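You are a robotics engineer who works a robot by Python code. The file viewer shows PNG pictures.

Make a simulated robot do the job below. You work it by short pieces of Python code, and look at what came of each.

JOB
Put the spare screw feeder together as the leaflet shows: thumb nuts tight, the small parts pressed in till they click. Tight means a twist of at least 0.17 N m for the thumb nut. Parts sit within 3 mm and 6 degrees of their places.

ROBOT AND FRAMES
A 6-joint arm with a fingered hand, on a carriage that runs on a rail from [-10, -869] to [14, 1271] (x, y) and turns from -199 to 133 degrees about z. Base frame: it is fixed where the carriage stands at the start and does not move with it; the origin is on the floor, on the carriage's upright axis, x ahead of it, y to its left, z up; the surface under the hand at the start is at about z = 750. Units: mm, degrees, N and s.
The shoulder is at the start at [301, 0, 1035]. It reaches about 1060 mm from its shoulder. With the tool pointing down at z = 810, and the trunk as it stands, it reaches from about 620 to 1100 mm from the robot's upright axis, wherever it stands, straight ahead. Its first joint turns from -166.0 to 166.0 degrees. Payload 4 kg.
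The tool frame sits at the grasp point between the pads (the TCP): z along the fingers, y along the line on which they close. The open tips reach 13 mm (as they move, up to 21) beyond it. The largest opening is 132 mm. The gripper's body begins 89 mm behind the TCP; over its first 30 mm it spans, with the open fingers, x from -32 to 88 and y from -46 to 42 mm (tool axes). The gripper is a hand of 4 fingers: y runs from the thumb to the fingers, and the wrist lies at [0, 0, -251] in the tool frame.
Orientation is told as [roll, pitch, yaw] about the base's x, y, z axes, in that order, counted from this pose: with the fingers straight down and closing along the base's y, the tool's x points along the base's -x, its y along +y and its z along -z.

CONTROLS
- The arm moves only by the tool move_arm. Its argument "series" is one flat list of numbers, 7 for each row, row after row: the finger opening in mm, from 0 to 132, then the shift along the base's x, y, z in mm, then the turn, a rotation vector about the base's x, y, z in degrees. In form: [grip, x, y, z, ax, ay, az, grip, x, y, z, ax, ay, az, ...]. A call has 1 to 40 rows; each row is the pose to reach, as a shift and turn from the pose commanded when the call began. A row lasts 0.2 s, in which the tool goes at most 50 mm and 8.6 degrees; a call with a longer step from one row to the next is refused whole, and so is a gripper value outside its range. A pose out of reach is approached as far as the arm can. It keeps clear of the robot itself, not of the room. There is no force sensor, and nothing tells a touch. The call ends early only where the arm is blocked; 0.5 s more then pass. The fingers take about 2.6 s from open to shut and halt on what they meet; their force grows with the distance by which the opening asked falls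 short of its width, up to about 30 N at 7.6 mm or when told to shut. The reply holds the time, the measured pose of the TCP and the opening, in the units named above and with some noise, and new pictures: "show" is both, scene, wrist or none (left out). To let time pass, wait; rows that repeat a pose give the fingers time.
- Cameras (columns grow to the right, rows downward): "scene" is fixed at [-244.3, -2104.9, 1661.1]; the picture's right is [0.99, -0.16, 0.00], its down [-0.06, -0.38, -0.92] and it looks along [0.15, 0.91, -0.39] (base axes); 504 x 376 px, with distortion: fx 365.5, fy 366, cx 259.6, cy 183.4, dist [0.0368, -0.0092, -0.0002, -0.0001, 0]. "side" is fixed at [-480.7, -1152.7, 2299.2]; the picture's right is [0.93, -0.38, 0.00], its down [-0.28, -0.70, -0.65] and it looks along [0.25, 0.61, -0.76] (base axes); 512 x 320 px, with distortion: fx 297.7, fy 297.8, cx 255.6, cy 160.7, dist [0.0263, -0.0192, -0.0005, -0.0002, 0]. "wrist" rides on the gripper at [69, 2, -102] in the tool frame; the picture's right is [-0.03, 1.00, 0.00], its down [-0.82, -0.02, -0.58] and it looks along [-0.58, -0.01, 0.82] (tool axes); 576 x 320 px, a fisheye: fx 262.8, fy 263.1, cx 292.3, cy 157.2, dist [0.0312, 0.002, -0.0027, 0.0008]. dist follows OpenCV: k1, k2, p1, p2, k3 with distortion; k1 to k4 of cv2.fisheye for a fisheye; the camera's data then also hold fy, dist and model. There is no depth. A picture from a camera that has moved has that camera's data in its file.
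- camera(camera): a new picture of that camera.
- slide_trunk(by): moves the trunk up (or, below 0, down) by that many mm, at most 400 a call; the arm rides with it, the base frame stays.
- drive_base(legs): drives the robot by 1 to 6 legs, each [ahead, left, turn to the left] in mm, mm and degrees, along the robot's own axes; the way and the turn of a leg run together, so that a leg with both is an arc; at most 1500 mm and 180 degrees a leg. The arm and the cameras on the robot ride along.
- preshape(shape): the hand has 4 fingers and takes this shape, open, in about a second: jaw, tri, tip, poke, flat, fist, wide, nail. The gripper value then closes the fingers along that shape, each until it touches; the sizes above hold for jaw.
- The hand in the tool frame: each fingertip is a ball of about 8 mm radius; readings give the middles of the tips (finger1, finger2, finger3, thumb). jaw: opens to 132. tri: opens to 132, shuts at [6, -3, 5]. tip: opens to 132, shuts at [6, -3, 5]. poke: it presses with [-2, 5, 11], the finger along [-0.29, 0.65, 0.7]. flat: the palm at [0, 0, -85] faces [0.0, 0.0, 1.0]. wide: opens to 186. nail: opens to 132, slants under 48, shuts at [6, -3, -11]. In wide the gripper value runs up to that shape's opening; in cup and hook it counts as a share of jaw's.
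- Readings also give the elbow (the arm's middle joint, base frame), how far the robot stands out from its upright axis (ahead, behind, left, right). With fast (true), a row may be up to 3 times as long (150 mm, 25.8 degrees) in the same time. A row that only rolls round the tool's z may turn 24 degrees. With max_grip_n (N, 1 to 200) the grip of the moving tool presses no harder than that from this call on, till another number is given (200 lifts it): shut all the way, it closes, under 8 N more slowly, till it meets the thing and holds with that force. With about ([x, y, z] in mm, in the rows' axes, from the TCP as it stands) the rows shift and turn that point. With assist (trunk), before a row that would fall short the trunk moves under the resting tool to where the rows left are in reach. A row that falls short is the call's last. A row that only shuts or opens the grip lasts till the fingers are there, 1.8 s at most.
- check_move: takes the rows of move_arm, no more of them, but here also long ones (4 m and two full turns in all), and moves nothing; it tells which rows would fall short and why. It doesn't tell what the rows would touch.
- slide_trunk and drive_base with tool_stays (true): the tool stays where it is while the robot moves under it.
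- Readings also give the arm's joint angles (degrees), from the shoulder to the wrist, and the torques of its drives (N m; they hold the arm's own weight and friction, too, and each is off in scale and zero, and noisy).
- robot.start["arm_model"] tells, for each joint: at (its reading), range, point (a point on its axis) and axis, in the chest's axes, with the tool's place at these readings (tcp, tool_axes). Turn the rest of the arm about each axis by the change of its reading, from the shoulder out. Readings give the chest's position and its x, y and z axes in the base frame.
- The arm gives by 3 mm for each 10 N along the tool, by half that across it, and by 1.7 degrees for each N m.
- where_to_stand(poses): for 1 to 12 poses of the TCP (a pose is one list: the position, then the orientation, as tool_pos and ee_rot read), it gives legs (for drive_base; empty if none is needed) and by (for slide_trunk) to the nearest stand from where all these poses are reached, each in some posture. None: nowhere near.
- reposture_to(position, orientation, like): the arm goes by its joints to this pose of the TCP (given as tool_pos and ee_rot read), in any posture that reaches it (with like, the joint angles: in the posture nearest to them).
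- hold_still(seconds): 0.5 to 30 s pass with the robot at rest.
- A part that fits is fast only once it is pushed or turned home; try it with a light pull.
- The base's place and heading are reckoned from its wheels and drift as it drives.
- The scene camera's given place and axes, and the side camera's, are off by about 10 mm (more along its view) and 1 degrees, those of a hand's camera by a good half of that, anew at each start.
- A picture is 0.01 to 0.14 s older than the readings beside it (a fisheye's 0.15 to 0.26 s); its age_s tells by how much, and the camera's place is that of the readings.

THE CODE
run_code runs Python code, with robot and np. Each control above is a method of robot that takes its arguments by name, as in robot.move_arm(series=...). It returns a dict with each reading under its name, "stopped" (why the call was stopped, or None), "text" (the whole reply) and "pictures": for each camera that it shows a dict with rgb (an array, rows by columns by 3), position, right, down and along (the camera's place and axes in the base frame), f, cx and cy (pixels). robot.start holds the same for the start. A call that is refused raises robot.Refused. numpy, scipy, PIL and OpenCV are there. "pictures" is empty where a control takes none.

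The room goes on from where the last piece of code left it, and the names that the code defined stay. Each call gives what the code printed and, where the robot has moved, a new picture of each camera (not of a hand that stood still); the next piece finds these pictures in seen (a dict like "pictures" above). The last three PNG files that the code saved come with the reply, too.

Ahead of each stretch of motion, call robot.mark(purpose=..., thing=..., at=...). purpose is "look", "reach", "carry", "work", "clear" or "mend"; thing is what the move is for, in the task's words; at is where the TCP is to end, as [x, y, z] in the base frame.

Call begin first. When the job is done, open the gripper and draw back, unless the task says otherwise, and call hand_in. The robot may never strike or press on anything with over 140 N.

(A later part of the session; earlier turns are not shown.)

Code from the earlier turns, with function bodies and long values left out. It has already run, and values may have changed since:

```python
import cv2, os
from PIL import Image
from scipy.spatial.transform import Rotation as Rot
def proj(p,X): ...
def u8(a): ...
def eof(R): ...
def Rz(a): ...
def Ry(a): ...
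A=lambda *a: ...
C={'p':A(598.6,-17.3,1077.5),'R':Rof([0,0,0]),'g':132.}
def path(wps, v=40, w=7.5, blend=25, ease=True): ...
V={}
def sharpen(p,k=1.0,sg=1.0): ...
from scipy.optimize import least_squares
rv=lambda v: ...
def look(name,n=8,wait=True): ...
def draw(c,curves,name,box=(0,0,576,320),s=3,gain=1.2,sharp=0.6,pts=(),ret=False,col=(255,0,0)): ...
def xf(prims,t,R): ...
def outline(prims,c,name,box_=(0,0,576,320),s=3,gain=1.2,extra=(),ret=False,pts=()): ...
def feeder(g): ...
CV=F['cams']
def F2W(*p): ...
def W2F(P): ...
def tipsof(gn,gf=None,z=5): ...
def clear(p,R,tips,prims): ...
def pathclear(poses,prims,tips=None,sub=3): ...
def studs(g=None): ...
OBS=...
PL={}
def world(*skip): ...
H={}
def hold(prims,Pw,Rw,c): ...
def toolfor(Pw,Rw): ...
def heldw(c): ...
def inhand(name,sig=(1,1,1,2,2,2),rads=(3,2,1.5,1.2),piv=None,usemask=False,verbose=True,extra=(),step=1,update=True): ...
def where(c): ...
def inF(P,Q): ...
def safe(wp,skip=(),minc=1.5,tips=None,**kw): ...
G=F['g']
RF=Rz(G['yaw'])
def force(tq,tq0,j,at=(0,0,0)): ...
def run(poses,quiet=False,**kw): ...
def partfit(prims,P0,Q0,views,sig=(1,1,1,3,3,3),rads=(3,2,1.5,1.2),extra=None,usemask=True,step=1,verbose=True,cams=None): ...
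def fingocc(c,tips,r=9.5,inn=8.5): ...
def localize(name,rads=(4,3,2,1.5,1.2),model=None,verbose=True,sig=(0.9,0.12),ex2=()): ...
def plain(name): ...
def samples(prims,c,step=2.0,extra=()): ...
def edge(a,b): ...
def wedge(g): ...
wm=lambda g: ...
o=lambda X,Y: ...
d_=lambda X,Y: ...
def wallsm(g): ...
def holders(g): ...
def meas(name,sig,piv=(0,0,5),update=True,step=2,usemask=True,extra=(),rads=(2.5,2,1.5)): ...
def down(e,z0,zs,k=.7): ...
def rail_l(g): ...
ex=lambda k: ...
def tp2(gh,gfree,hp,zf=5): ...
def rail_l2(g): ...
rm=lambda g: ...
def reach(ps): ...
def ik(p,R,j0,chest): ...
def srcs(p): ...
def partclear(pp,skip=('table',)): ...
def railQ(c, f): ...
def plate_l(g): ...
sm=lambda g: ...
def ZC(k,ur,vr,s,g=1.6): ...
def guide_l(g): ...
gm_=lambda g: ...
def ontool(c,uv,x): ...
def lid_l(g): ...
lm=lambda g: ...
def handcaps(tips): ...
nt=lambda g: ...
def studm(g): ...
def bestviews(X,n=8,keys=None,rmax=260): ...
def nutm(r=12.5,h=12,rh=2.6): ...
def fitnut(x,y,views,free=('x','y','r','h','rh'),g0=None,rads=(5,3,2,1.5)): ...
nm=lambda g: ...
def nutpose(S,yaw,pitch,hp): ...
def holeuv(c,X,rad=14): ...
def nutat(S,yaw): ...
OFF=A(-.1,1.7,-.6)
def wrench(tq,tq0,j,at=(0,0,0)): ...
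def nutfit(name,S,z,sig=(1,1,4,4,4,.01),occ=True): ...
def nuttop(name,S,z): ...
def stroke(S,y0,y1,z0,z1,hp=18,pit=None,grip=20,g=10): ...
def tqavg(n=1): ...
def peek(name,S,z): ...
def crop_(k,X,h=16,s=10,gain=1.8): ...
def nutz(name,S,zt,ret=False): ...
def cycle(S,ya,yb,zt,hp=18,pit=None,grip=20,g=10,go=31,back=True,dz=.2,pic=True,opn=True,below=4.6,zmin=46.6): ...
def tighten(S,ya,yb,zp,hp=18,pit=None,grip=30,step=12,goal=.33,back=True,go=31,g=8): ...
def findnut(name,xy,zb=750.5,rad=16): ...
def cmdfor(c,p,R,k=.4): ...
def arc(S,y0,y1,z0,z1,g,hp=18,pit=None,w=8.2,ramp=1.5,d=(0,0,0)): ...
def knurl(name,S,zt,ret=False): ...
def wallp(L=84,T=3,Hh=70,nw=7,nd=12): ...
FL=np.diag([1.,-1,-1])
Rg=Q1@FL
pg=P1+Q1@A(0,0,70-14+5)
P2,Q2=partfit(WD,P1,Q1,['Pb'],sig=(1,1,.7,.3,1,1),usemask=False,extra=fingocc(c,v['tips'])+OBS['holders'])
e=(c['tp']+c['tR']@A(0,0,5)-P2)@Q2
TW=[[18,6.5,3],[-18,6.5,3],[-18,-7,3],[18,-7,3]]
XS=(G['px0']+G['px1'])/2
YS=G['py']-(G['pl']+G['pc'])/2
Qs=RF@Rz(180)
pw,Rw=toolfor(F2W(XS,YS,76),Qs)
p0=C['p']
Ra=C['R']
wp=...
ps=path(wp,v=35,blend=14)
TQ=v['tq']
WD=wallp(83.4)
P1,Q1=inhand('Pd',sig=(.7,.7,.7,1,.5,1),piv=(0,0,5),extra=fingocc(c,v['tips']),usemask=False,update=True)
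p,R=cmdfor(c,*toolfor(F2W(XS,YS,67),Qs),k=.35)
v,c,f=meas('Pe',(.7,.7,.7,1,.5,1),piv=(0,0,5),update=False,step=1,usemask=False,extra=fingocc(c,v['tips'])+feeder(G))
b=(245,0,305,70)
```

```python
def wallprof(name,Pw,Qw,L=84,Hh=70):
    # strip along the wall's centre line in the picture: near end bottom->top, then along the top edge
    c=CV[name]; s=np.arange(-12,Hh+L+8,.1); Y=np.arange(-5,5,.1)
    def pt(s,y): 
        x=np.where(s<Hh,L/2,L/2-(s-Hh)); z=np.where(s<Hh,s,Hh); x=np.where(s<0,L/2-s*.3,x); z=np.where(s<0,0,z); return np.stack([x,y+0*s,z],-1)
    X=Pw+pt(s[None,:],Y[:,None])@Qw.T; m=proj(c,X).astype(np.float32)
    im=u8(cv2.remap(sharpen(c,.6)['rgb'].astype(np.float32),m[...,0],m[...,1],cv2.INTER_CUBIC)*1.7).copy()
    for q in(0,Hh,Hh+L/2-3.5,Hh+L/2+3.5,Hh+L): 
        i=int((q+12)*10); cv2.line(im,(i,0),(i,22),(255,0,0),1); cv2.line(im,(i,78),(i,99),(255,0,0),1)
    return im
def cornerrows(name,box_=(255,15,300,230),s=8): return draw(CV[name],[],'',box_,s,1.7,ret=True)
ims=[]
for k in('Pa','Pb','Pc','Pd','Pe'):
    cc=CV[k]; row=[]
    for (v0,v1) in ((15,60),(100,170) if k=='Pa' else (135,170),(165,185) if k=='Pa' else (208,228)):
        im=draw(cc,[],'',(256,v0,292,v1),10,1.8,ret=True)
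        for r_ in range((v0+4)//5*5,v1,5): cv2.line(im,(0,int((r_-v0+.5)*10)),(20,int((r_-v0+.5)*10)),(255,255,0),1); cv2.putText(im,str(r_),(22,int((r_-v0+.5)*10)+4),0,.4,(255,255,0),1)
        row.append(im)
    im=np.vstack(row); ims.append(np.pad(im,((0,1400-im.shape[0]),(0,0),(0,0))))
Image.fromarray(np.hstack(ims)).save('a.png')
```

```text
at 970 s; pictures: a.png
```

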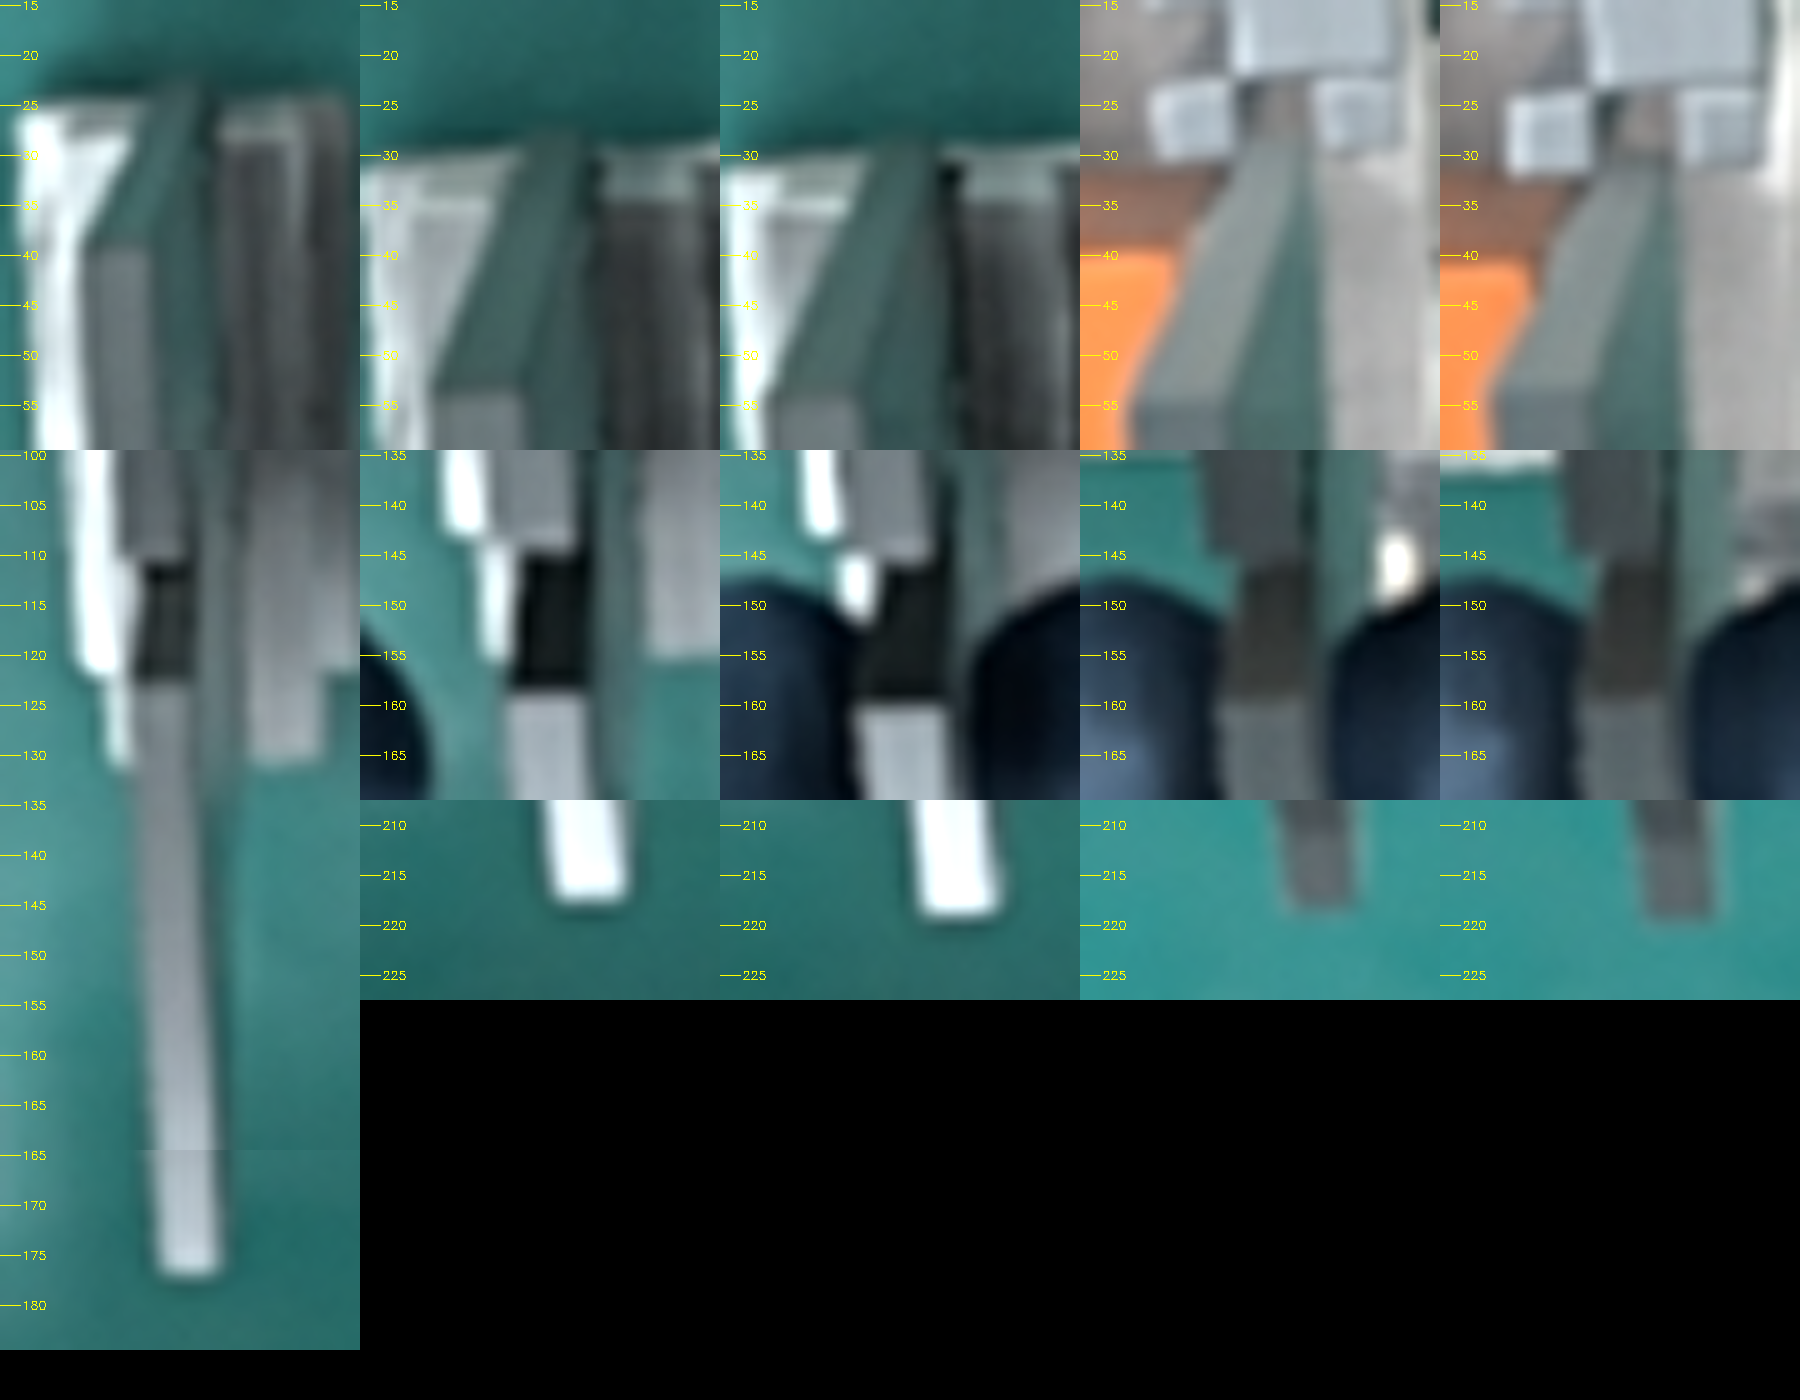

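```python
ROWS={'Pa':(22.5,39.3,110.3,122.8,177.0),'Pb':(27.5,53.8,144.6,158.8,217.5),'Pc':(27.8,54.2,145.6,160.0,218.9),'Pd':(28.0,54.6,145.4,159.4,218.6),'Pe':(29.8,53.2,145.3,159.4,219.6)}
def wrows(c,x,z,th,L,nw,Hh=70):
    pts=A([[L/2,0,0],[L/2,0,Hh],[nw/2,0,Hh],[-nw/2,0,Hh],[-L/2,0,Hh]]); t=A(x,0,z); Rr=Ry(th)@FL
    return proj(c,c['tp']+(t+pts@Rr.T)@c['tR'].T)[:,1]
ks=list(ROWS)
def res(x):
    L,nw=x[:2]; out=[]
    for i,k in enumerate(ks):
        a=x[2+3*i:5+3*i]; out+=list((wrows(CV[k],*a,L,nw)-ROWS[k])/A(.6,.25,.25,.25,.25))
        if k in('Pa','Pb'):
            up=CV[k]['tR']@Ry(a[2])@FL[:,2]; out+=[up[1]/.004,((CV[k]['tp']+CV[k]['tR']@A(a[0],0,a[1]))[2]-753.9)/.8]
    return out
s=least_squares(res,np.r_[84,7,0,93,0,[0,59,0]*4]); print(s.x[:2],s.x[2:].reshape(-1,3),np.round(s.fun,1))
for i,k in enumerate(ks[3:]):
    a=s.x[11+3*i:14+3*i]; cc=CV[k]; L=s.x[0]
    print(k,[W2F(cc['tp']+cc['tR']@(A(a[0],0,a[1])+Ry(a[2])@FL@A(q*L/2,0,0))) for q in(1,-1)])
print(H['t'],Rot.from_matrix(H['R']@FL).as_rotvec(degrees=True))
```

```text
[83.74  7.34] [[-0.75 94.84 -0.11]
 [ 0.34 60.   -0.05]
 [ 0.04 59.18 -0.3 ]
 [-0.35 59.82 -0.39]
 [-1.22 59.37 -1.43]] [ 0.  -0.7  1.8  0.1 -1.4  0.8  0.5 -0.2 -0.3  0.4  0.3 -0.4  0.4 -0.5  0.3 -0.3  0.5 -0.  -0.3  0.8 -0.6  0.2  1.  -1.   0.1 -0.  -0.6  0.8 -0.2]
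Pd [array([78.56, 55.61, 74.2 ]), array([162.28,  54.16,  74.71])]
Pe [array([79.72, 55.41, 66.4 ]), array([163.4 ,  54.64,  69.46])]
[ 0.99  0.55 58.54] [-0.81  0.21 -0.54]
at 970 s; pictures: none, as the robot has not moved
```

```python
WL=83.75; WD=wallp(WL,nw=7.3); H['prims']=WD
def setpitch(x,z,th):
    rv_=Rot.from_matrix(H['R']@FL).as_rotvec(degrees=True); rv_[1]=th; H['R']=rv(rv_)@FL; H['t']=A(x,H['t'][1],z)
setpitch(-1.05,59.45,-1.25)
p,R=toolfor(F2W(XS,YS,66),Qs); p=p-A(.45,1.65,-.7); R=Rz(.5)@R; print(p-C['p'],eof(R),eof(C['R']))
r=run([(.5*(p+C['p'])+A(0,0,3.2),R,0),(p+A(0,0,4.5),R,0),(p+A(0,0,2),R,0),(p,R,0)],quiet=True)
v=look('Pf'); c=localize('Pf'); print(inF(*where(c)),force(v['tq'],TQ,v['j'],(0,0,-60)))
b=(245,0,305,70)
Image.fromarray(np.hstack([draw(c,[],'',b,12,1.5,ret=True),outline(heldw(c)+feeder(G),c,'',b,12,1.5,ret=True)])).save('b.png')
```

```text
[-0.75 -0.07 -0.07] [-0.82  1.25 -0.87] [-0.84 -0.36 -0.81]
Pf tool-cmd [ 1.12  2.17 -1.89] [ 0.06  0.08 -0.43] tool-mean [ 0.13  0.56 -0.02] [-0.05  0.03 -0.08]
(array([118.78,  55.64,  64.81]), array([  -0.06,   -0.08, -179.93])) [ 0.11  0.04 -0.14]
at 972 s; pictures: scene, wrist, side, b.png
```

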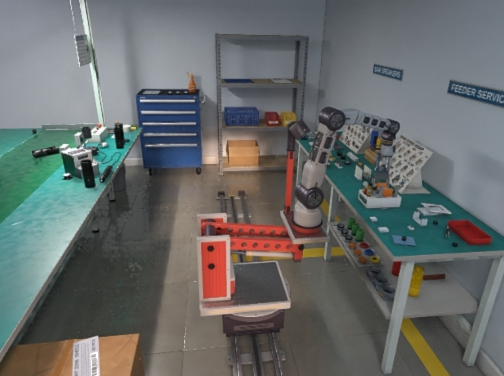

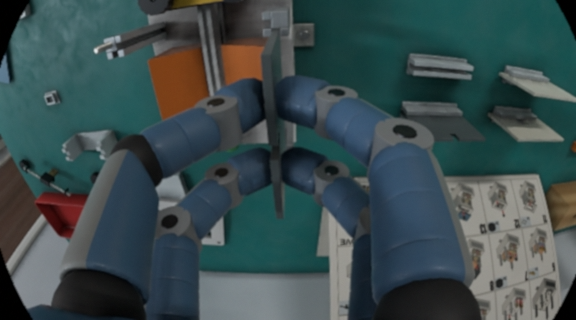

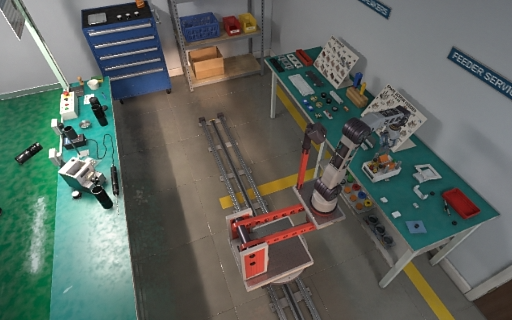

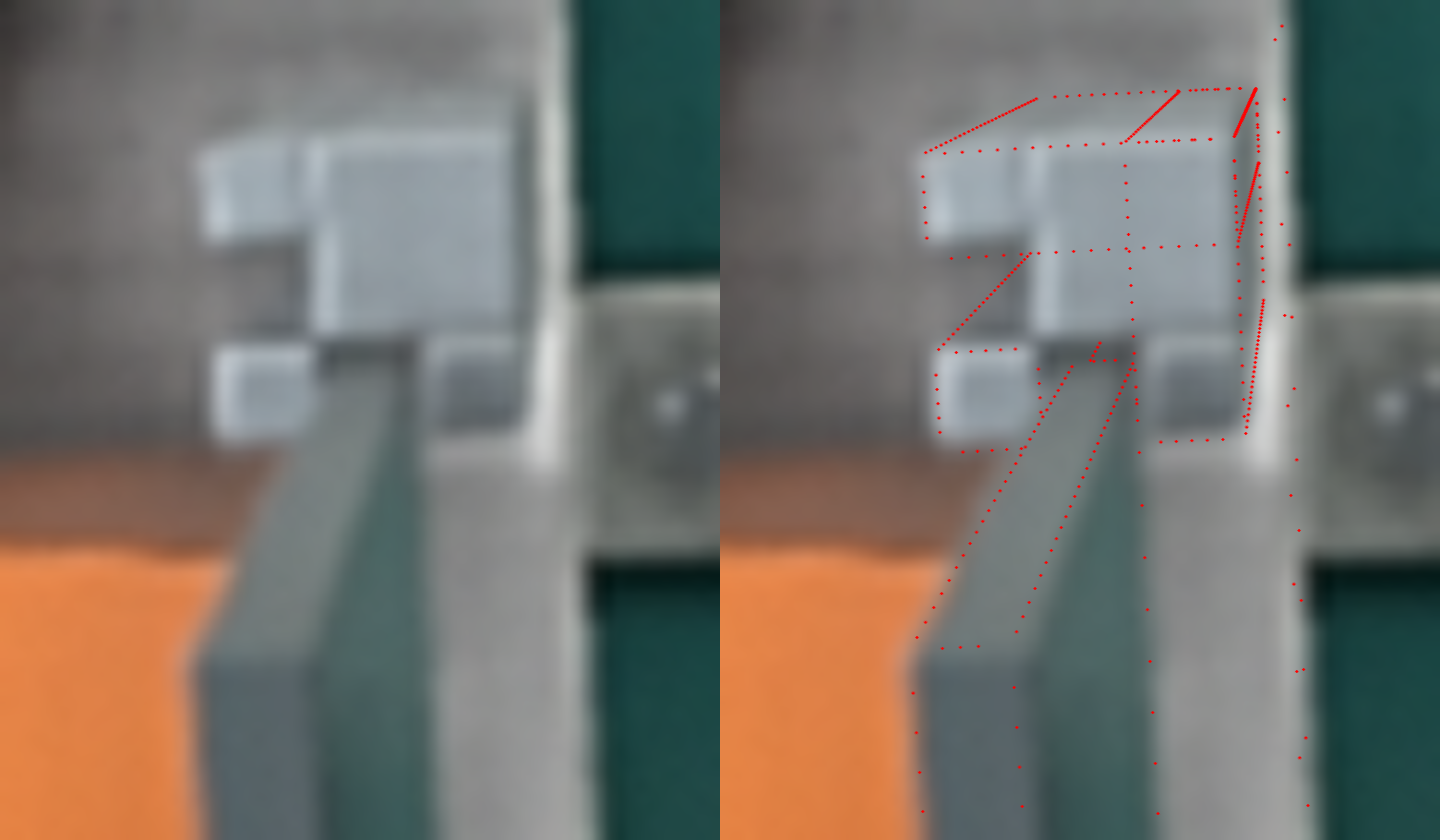

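```python
setpitch(-.8,59.6,-.85)
OFF=A(.4,1.7,-.8)
def wallcmd(x,y,z,Qs): 
    p,R=toolfor(F2W(x,y,z),Qs); return p-OFF,Rz(.45)@R
wp=[(*wallcmd(XS,YS,50,Qs),0),(*wallcmd(XS,YS,6,Qs),0)]
r=safe(wp,skip=('table',),tips=TW,v=9)
v=look('Pg'); c=localize('Pg'); print(inF(*where(c)),force(v['tq'],TQ,v['j'],(0,0,-30)))
outline(heldw(c)+feeder(G)+studs(),c,'a.png',s=3)
```

```text
clear (np.float64(9.1), 'row', 8, 'of', 9, 'prim', array([ 763., -271.,  833.]), 'hand', array([-18.,  -7.,   3.]))
 part clear by row [0, -1, -1, -1, -1, -1, -1, -1, -1]
t 974.0 pos [762.8, -241.0, 874.7] rot [-0.7, 0.8, -1.2] grip 8.6 stop None | cmd [ 763.  -244.2  876.5] [-0.8  0.8 -0.9]
Pg tool-cmd [ 1.01  1.93 -1.24] [-0.02  0.01 -0.49] tool-mean [ 0.43 -0.36  0.2 ] [-0.08  0.02 -0.21]
(array([118.8 ,  55.27,   5.56]), array([  0.02,  -0.01, 179.96])) [-0.53  0.15  0.01]
at 975 s; pictures: scene, wrist, side, a.png
```

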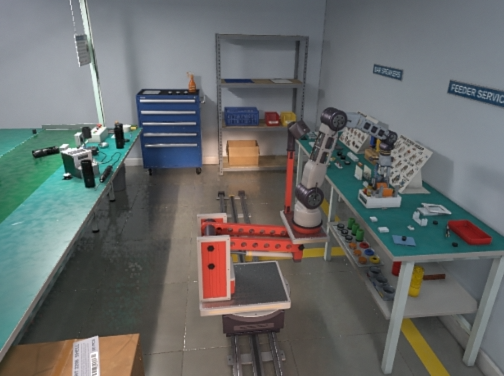

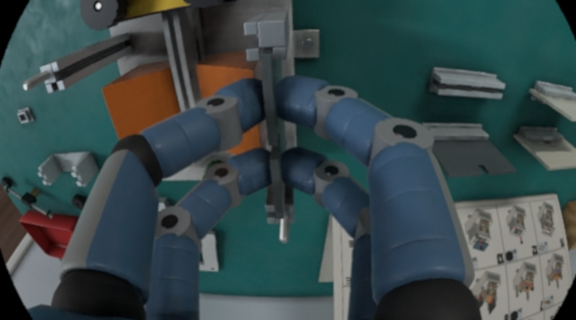

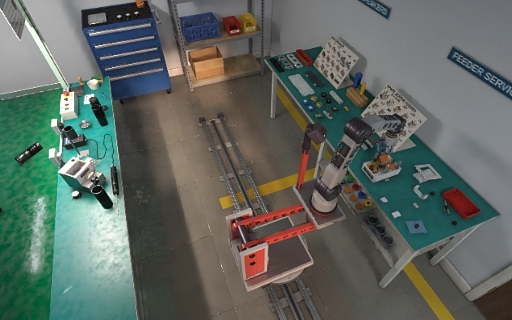

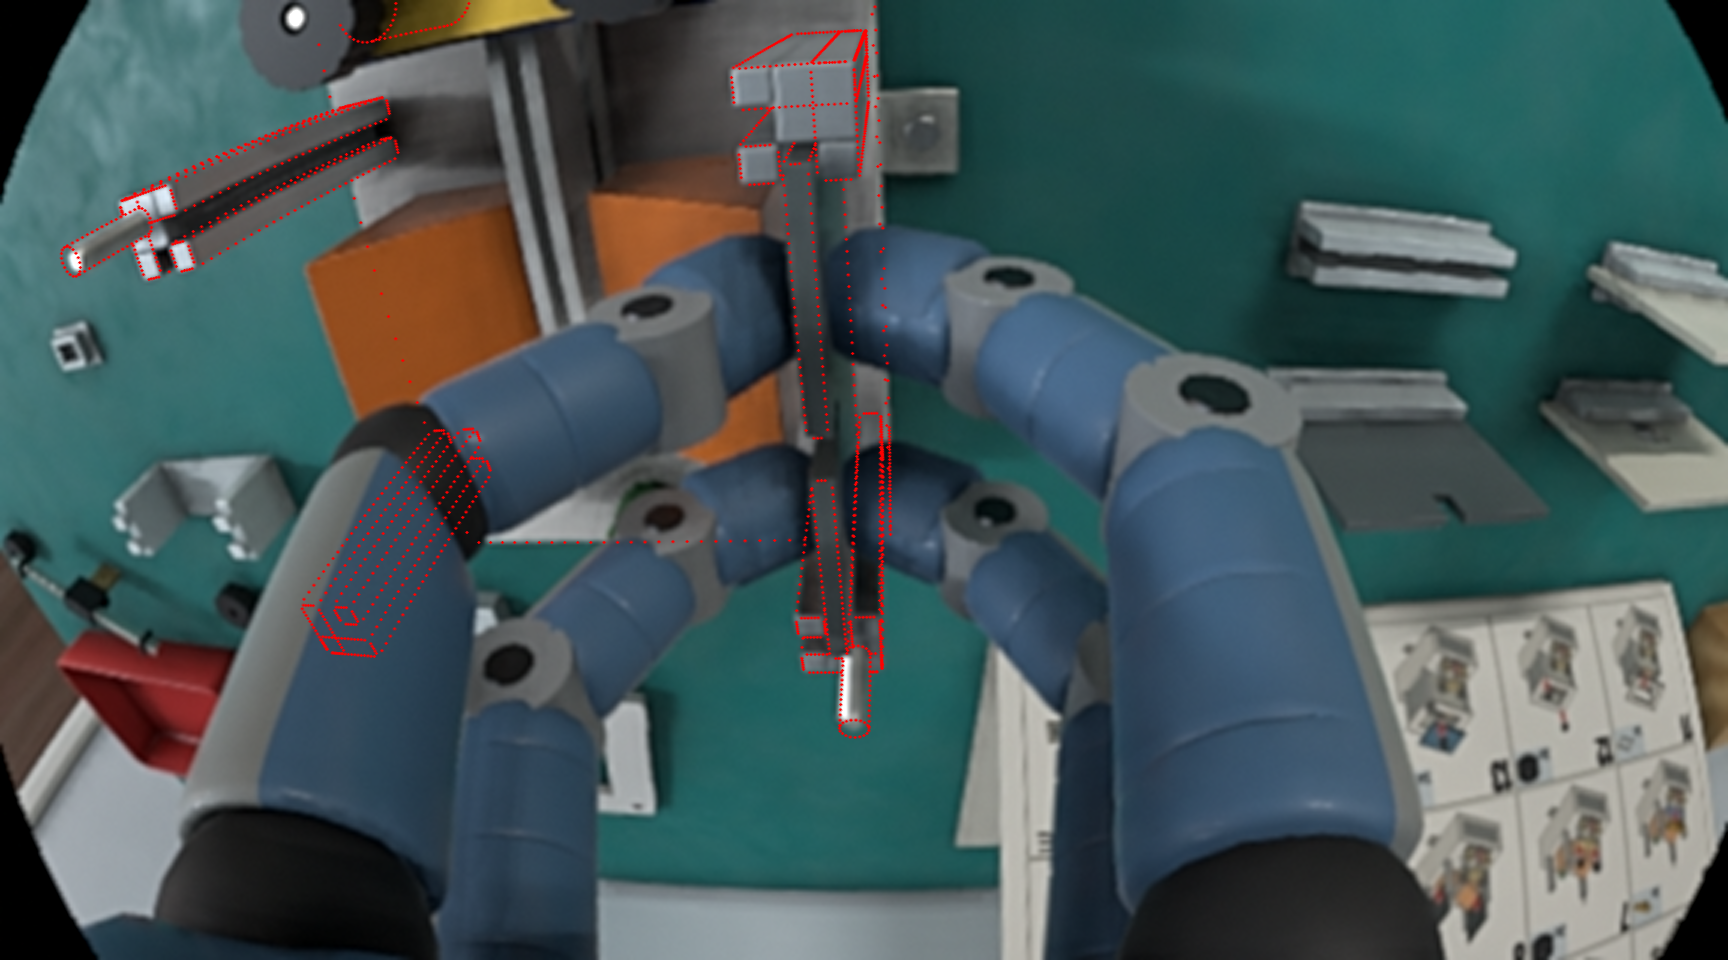

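```python
p=C['p']+RF@A(-.3,-.1,0); R=C['R']
print(clear(c['tp']+A(0,0,-6),c['tR'],tipsof(14),world('table'))[0])
r=run([(p+A(0,0,z),R,0) for z in(-3,-6,-7)],quiet=True)
v=look('Ph',wait=False); c=localize('Ph'); f=force(v['tq'],TQ,v['j'],(0,0,-30)); print(inF(*where(c)),f)
assert f[2]>1.0
robot.mark(purpose='clear',thing='dark side wall',at=list(p+A(0,0,45)))
r=run([(C['p'],R,14)],quiet=True); H.clear()
PL['wallL']=xf(WD,F2W(XS,YS,0),RF)
v=look('Pi',wait=False); c=localize('Pi')
b=(235,10,315,250)
Image.fromarray(np.hstack([draw(c,[],'',b,6,1.5,ret=True),outline(PL['wallL']+feeder(G),c,'',b,6,1.5,ret=True)])).save('b.png')
```

```text
1.5409584032351447
Ph tool-cmd [ 1.2   1.42 -0.43] [ 0.06 -0.02 -0.46] tool-mean [0.6  0.17 0.13] [-0.03  0.05 -0.17]
(array([118.73,  54.74,  -0.63]), array([ -0.06,   0.02, 179.99])) [-0.18  0.16  1.36]
Pi tool-cmd [ 1.14  1.43 -0.65] [ 0.04  0.   -0.45] tool-mean [0.52 0.19 0.1 ] [-0.04  0.05 -0.16]
at 977 s; pictures: scene, wrist, side, b.png
```

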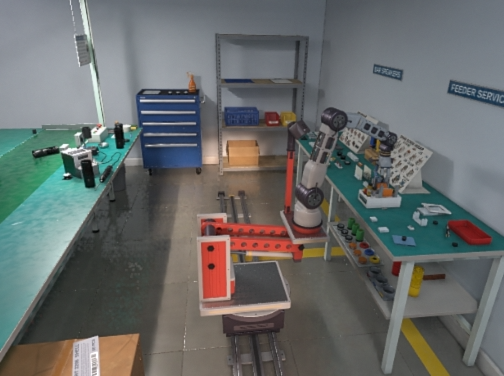

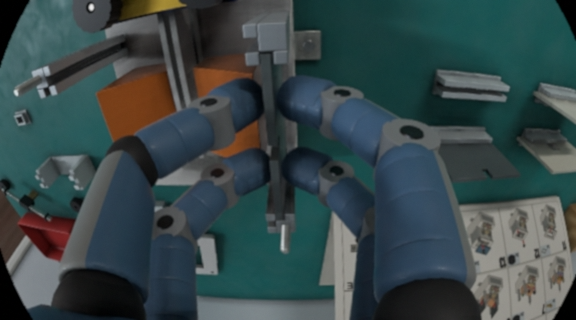

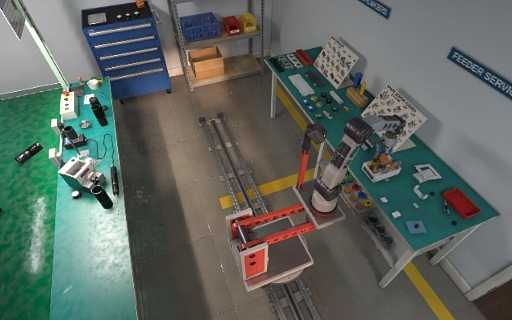

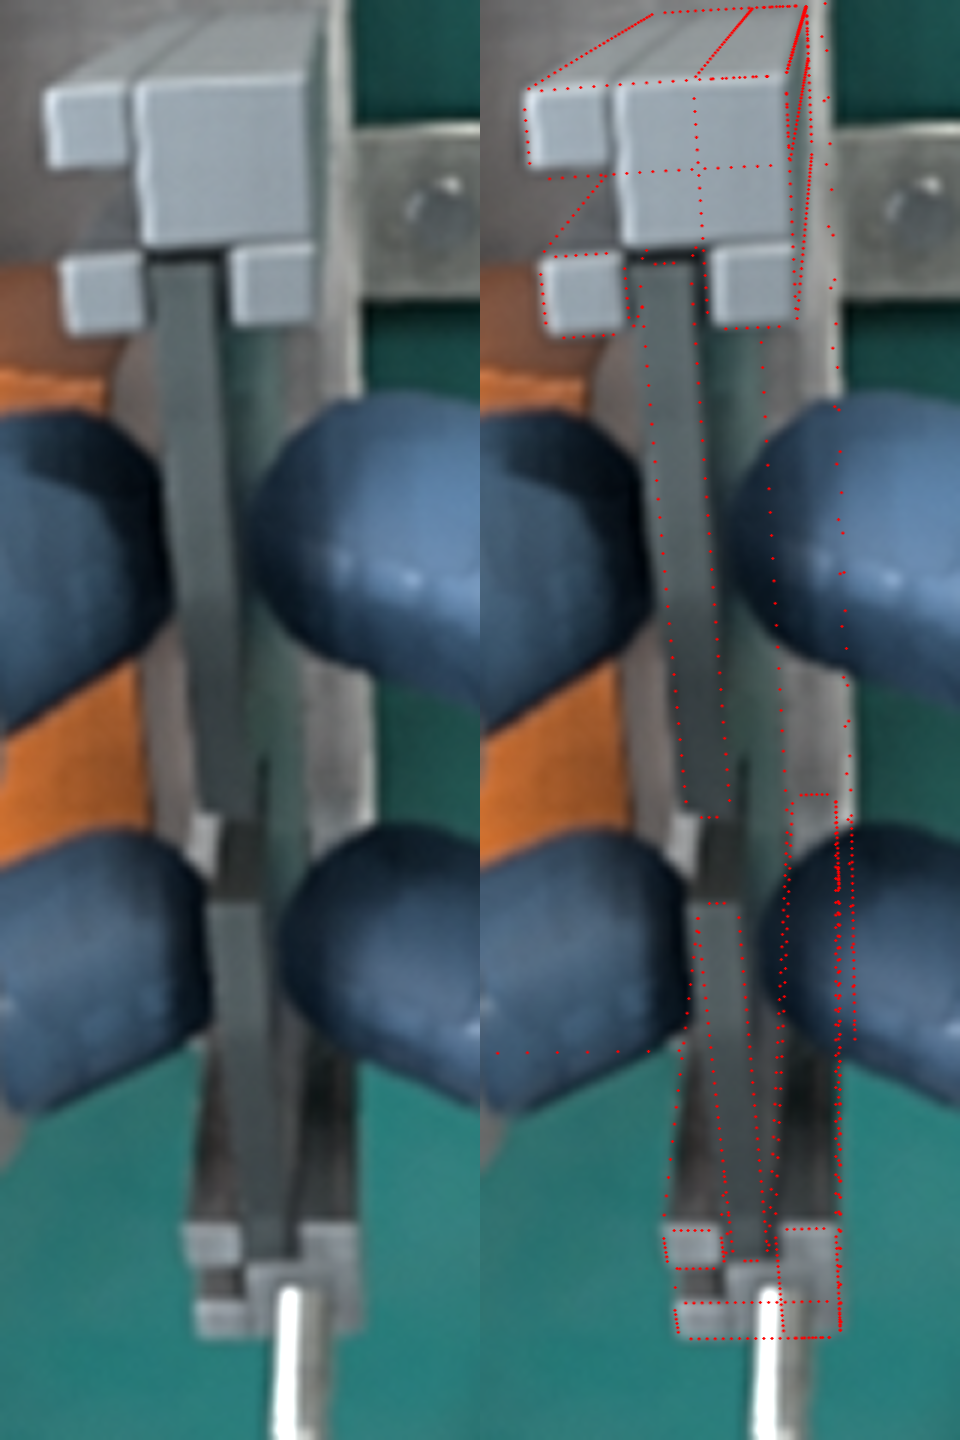

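```python
Pw=A(835.3,-63.6,754); Qw=Rz(89.8); Rg=Qw@FL; pg=Pw+A(0,0,61); p0=C['p']
wp=[(p0+A(0,0,24),None,14),(p0+A(4,14,52),Rz(-10)@C['R'],18),(pg+A(-14,-40,92),Rz(18)@Rg,24),(pg+A(0,0,60),Rg,24),(pg+A(0,0,32)-OFF,Rg,24)]
robot.mark(purpose='reach',thing='dark side wall',at=list(pg))
r=safe(wp,skip=('wallL','wA','wB'),v=40,minc=1,blend=18)
v,c=plain('Qa'); TQ=v['tq']
def rowsfit(name,Pw,Qw,L,nw=None,Hh=70,sig=(1.5,1.5,.5),bottom=True,rad=3.5,verbose=True,wb=.6):
    # refine shift along the wall, height and in-plane tilt from where the corners lie along the edge-on strip
    c=CV[name]; im=cv2.GaussianBlur(np.asarray(c['rgb'],np.float32),(0,0),.6)
    pts=[(L/2,0),(L/2,Hh)]+([(nw/2,Hh),(-nw/2,Hh)] if nw else [])+[(-L/2,Hh)]; pts=A([[x,0,z] for x,z in pts]); wt=np.r_[wb,[.3]*(len(pts)-1)]
    pose=lambda a:(Pw+Qw@(A(a[0],0,a[1])+A(0,0,55)-Ry(a[2])@A(0,0,55)),Qw@Ry(a[2]))
    def pr(a): P_,Q_=pose(a); return proj(c,P_+pts@Q_.T)
    uv=pr([0,0,0]); obs=[]
    for i,(u,w) in enumerate(uv):
        t=np.arange(-rad-1,rad+1.01,.1); m=np.stack([u+0*t[:,None]+A(-1,0,1)[None],w+t[:,None]+0*A(-1,0,1)[None]],-1).astype(np.float32)
        pf=cv2.remap(im,m[...,0],m[...,1],cv2.INTER_CUBIC).mean(1); g=np.linalg.norm(pf[14:]-pf[:-14],axis=1); tt=t[7:-7]; g=g*np.exp(-(tt/rad)**2/2); j=g.argmax(); obs.append(w+tt[j])
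        if g[j]<4 or (i==0 and not bottom): wt[i]=50
    obs=A(obs); s=least_squares(lambda a:np.r_[(pr(a)[:,1]-obs)/wt,a/A(sig)],[0,0,0],loss='soft_l1')
    if verbose: print(' rows',obs.round(1),'res',(pr(s.x)[:,1]-obs).round(1),'d',s.x.round(2),'used',wt<10)
    return pose(s.x)
for k,Pq in(('Pa',(A(776.18,-62.59,754.1),Rz(89.4))),('Pd',None)):
    if Pq: rowsfit(k,*Pq,WL,7.3)
P1,Q1=partfit(WD,Pw,Qw,['Qa'],sig=(2,1.5,.5,.3,2,1),usemask=False,extra=fingocc(c,v['tips'])+OBS['holders'],rads=(4,3,2,1.5))
P1,Q1=rowsfit('Qa',P1,Q1,WL,7.3,sig=(1.5,.7,.2)); print(P1,Rot.from_matrix(Q1@Rz(-90)).as_rotvec(degrees=True))
b=(245,15,305,185)
Image.fromarray(np.hstack([draw(c,[],'',b,8,1.8,ret=True),outline(xf(WD,P1,Q1),c,'',b,8,1.8,ret=True)])).save('a.png')
```

```text
clear (np.float64(12.0), 'row', 0, 'of', 16, 'prim', array([ 718., -237.,  845.]), 'hand', array([18., 15.,  5.]))
t 980.5 pos [835.8, -64.0, 847.2] rot [0.0, -0.1, -90.5] grip 23.8 stop None | cmd [834.9 -65.3 847.8] [  0.    0.  -90.2]
 rows [ 22.6  39.5 110.6 122.6 176.6] res [ 0.1 -0.1  0.1  0.1 -0.2] d [ 0.02 -0.2   0.13] used [ True  True  True  True  True]
tx=0.83(0.24) ty=0.54(0.39) tz=-0.06(0.42) ax=0.02(0.27) ay=-0.22(0.20) az=-0.46(0.13)
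   Qa 183 med 0.27 
 rows [ 20.4  34.5 108.5 120.6 175.5] res [-1.1  0.4 -0.2 -0.1  0.1] d [0.25 0.19 0.09] used [ True  True  True  True  True]
[836.13 -62.89 754.14] [-0.07 -0.22 -0.66]
at 981 s; pictures: scene, wrist, side, a.png
```

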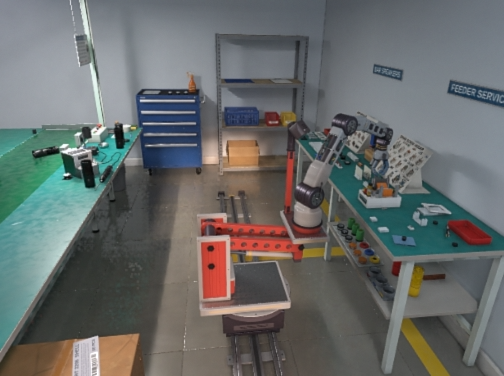

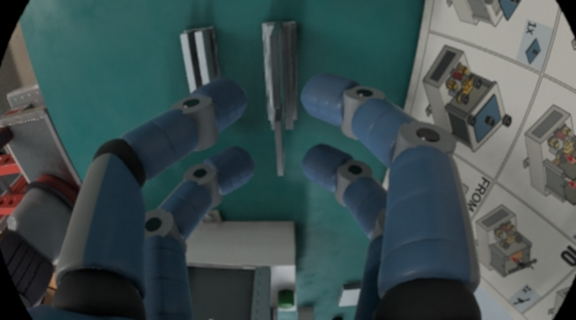

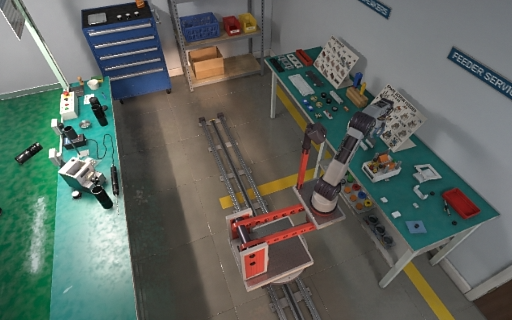

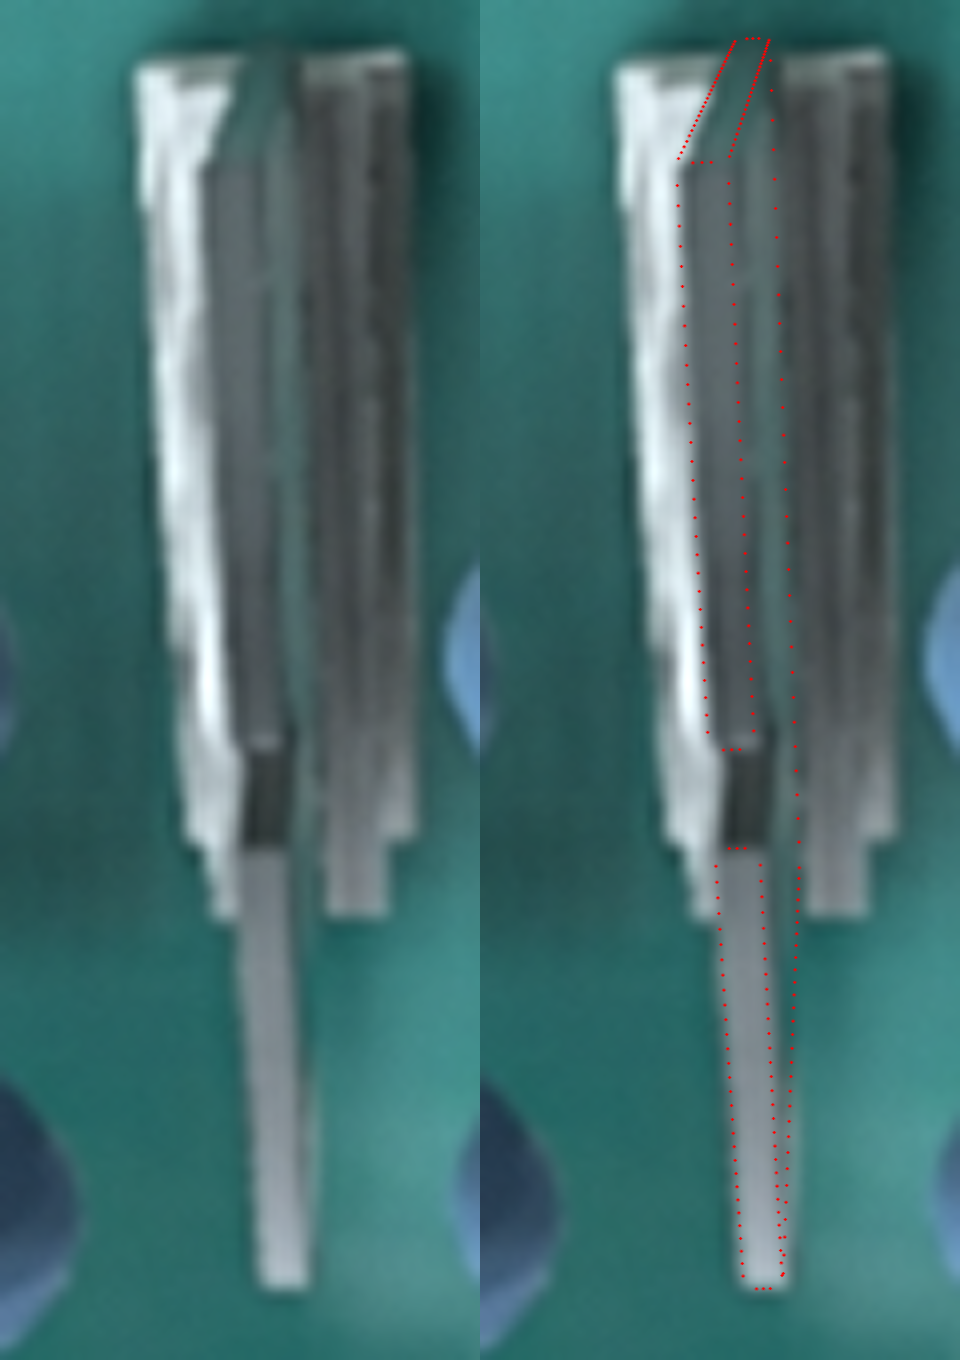

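```python
def grabwall(tag,P1,Q1,prims,L,nw,obs,dep=12.5):
    c=CV[tag+'a']; Rg=Q1@FL; pg=P1+Q1@A(0,0,70-dep+5); p,R=cmdfor(c,pg,Rg,k=.2)
    run(path([(p+A(0,0,14),R,20),(p,R,16)],v=14),quiet=True)
    v,c=plain(tag+'b'); P2,Q2=partfit(prims,P1,Q1,[tag+'b'],sig=(1,1,.5,.2,1,1),usemask=False,extra=fingocc(c,v['tips'])+OBS['holders'])
    P2,Q2=rowsfit(tag+'b',P2,Q2,L,nw,sig=(1.5,1,.2))
    e=(c['tp']+c['tR']@A(0,0,5)-P2)@Q2; print('pinch in wall',e,Rot.from_matrix(Q2.T@c['tR']@FL).as_rotvec(degrees=True))
    p=C['p']-Q2@A(0,e[1]*.7,0) if abs(e[1])>.9 else C['p']
    run([(p,C['R'],8),(p,C['R'],0)],max_grip_n=20,quiet=True)
    v,c=plain(tag+'c'); print(v['tips'],force(v['tq'],TQ,v['j']))
    OBS.pop(obs); hold(prims,P2,Q2,c); wallinhand(tag+'c',L,nw,OBS['holders'],(.7,1.5,.7,2,.4,1.5)); return v,c
def wallinhand(name,L,nw,extra=(),sig=(.7,.7,.7,1,.5,1),update=True,sg2=(1,1,.5)):
    c=CV[name]; H0=dict(H); P0,Q0=where(c)
    P1,Q1=inhand(name,sig=sig,piv=(0,0,5),extra=fingocc(c,V[name]['tips'])+list(extra),usemask=False,update=False,verbose=False)
    # keep only the sideways part of the edge fit; the corner rows give the rest
    d=(P1-P0)@Q0; r_=Rot.from_matrix(Q0.T@Q1).as_rotvec(degrees=True); P1=P0+Q0@A(0,d[1],0); Q1=Q0@rv([r_[0],0,r_[2]])
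    P1,Q1=rowsfit(name,P1,Q1,L,nw,sig=sg2); hold(H['prims'],P1,Q1,c); print(' in hand',H['t'],Rot.from_matrix(H['R']@FL).as_rotvec(degrees=True))
    if not update: H.update(H0)
    return P1,Q1
v,c=grabwall('Q',P1,Q1,WD,WL,7.3,'dB')
assert v['tips'][0][1]-v['tips'][3][1]>11.5
pw,Rw=wallcmd(XS,-YS,76,Qs); p0=C['p']; Ra=C['R']
wp=[(p0+A(0,0,32),None,None),(p0+A(-4,-6,90),Rz(8)@Ra,None),(A(800,-150,985),Rz(-45)@Rw,None),(pw+A(0,40,36),Rz(-5)@Rw,None),(pw+A(0,0,22),Rw,None),(pw,Rw,None)]
robot.mark(purpose='carry',thing='dark side wall',at=list(pw-A(0,0,76)))
ps=path(wp,v=36,blend=14); pc=partclear(ps,('table','holders')); print(pc,pathclear(ps,world(),TW)); assert min(pc)>=3
r=run(ps)
v=look('Qd'); TQ=v['tq']; c=localize('Qd')
P1,Q1=wallinhand('Qd',WL,7.3); print(inF(P1,Q1))
b=(235,0,315,230)
Image.fromarray(np.hstack([draw(c,[],'',b,6,1.5,ret=True),outline(xf(WD,P1,Q1)+feeder(G),c,'',b,6,1.5,ret=True)])).save('b.png')
```

```text
tx=-0.70(0.18) ty=-0.42(0.33) tz=0.26(0.36) ax=0.06(0.18) ay=0.53(0.15) az=0.72(0.11)
   Qb 208 med 0.38 
 rows [ 26.5  55.6 144.4 158.4 215.5] res [ 1.2 -0.1  0.  -0.1  0.1] d [-0.05  0.11 -0.28] used [ True  True  True  True  True]
pinch in wall [ 0.44 -0.7  56.75] [-0.73  0.47 -0.87]
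[[17.9, 5.7, 1.8], [-18.3, 7.0, 2.7], [-18.0, -7.2, 2.8], [18.2, -7.5, 3.4]] [-0.44  0.16 -0.36]
 rows [ 27.5  56.4 145.5 159.5 216.7] res [ 0.2 -0.   0.1 -0.1 -0. ] d [ 0.    0.7  -0.17] used [ True  True  True  True  True]
 in hand [ 0.16 -1.22 60.92] [ 0.54  0.64 -1.18]
[56, 57, 61, 76, 101, 90, 79, 69, 55, 36, 26, 32, 48, 51, 19, 3, 3] (np.float64(37.2), 'row', 0, 'of', 17, 'prim', array([832., -63., 763.]), 'hand', array([18., -7.,  3.]))
t 988.6 pos [761.6, -352.2, 946.3] rot [0.5, -0.4, -1.9] grip 9.5 stop None | cmd [ 760.9 -354.   947.8] [ 0.5 -0.6 -1.6]
Qd tool-cmd [ 0.9   1.38 -1.38] [-0.08  0.04 -0.35] tool-mean [ 0.34 -0.47 -0.39] [-0.01 -0.04 -0.09]
 rows [ 28.6  57.4 144.5 158.5 216.6] res [ 0.1 -0.4  0.7  0.3 -0.7] d [-0.63 -1.22  0.3 ] used [ True  True  True  True  True]
 in hand [-0.72  0.04 62.17] [-0.64  0.35 -1.6 ]
(array([119.59, -54.19,  74.2 ]), array([  -1.1 ,    0.27, -179.47]))
at 989 s; pictures: scene, wrist, side, b.png
```

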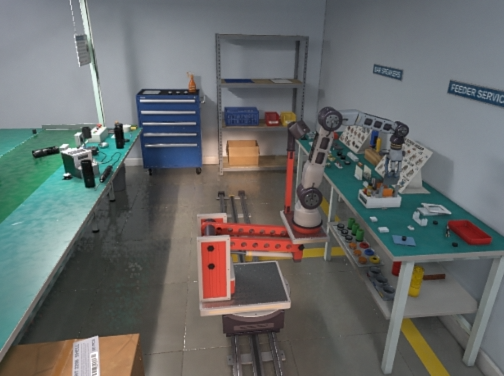

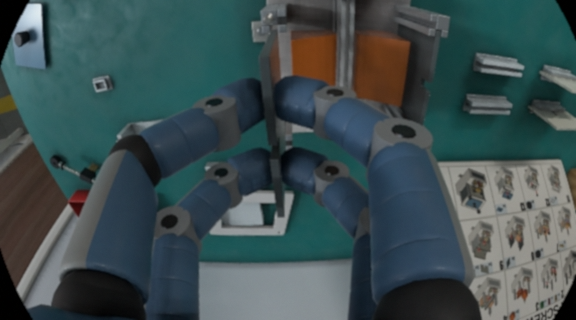

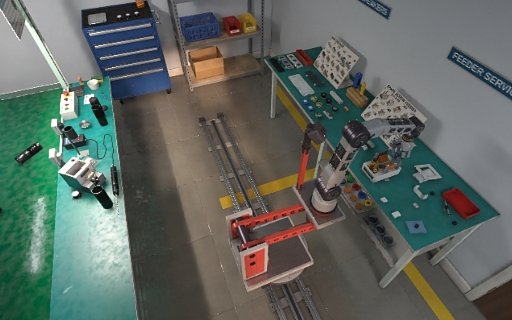

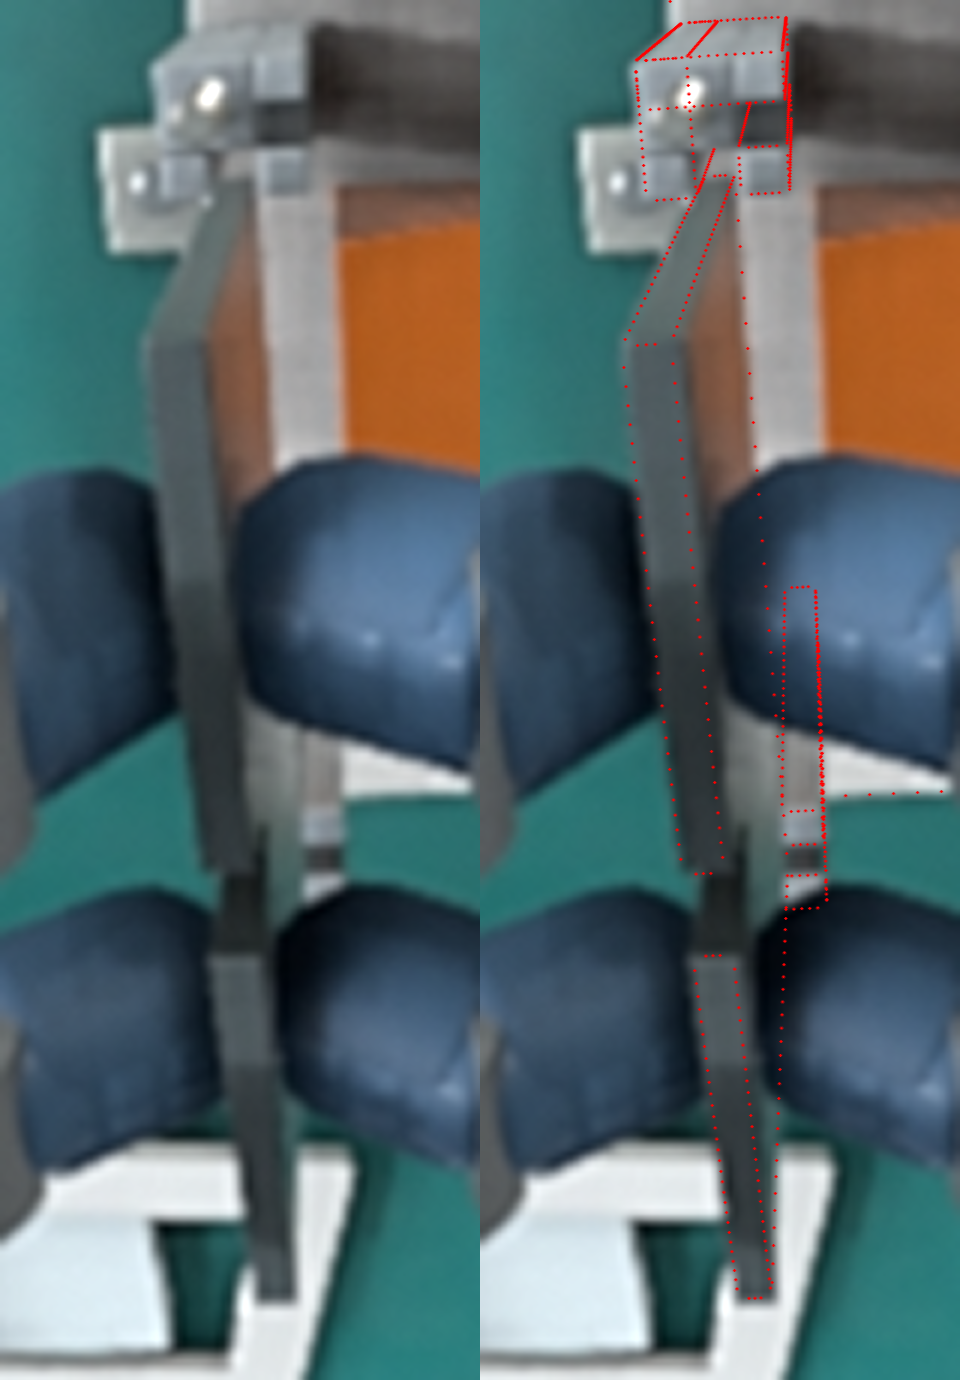

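```python
p,R=cmdfor(c,*toolfor(F2W(XS-.3,-YS,66),Qs),k=.4); print(p-C['p'],eof(R))
r=run([(p+A(0,0,z),R,0) for z in(7.5,5,2.5,0)],quiet=True)
v=look('Qe'); c=localize('Qe'); f=force(v['tq'],TQ,v['j'],(0,0,-60)); print(inF(*where(c)),f)
P1,Q1=wallinhand('Qe',WL,7.3,extra=feeder(G),update=False); print(inF(P1,Q1))
b=(245,0,305,70)
Image.fromarray(np.hstack([draw(c,[],'',b,12,1.5,ret=True),outline(heldw(c)+feeder(G),c,'',b,12,1.5,ret=True)])).save('b.png')
```

```text
[-1.09  0.17 -8.54] [-0.56 -0.39 -2.08]
Qe tool-cmd [ 1.13  1.32 -0.39] [ 0.02 -0.16 -0.41] tool-mean [-0.01 -0.21 -0.14] [-0.   -0.04 -0.14]
(array([118.65, -55.18,  66.64]), array([ -0.1 ,   0.19, 179.94])) [-0.    0.24  0.42]
 rows [ 29.5  56.6 144.6 158.6 216.6] res [ 0.1 -0.1  0.3  0.1 -0.3] d [-0.03  0.02  0.52] used [ True  True  True  True  True]
 in hand [-1.25  0.16 62.15] [-0.8  -0.17 -1.71]
(array([119.18, -55.07,  66.66]), array([  -0.25,    0.72, -179.95]))
at 991 s; pictures: scene, wrist, side, b.png
```

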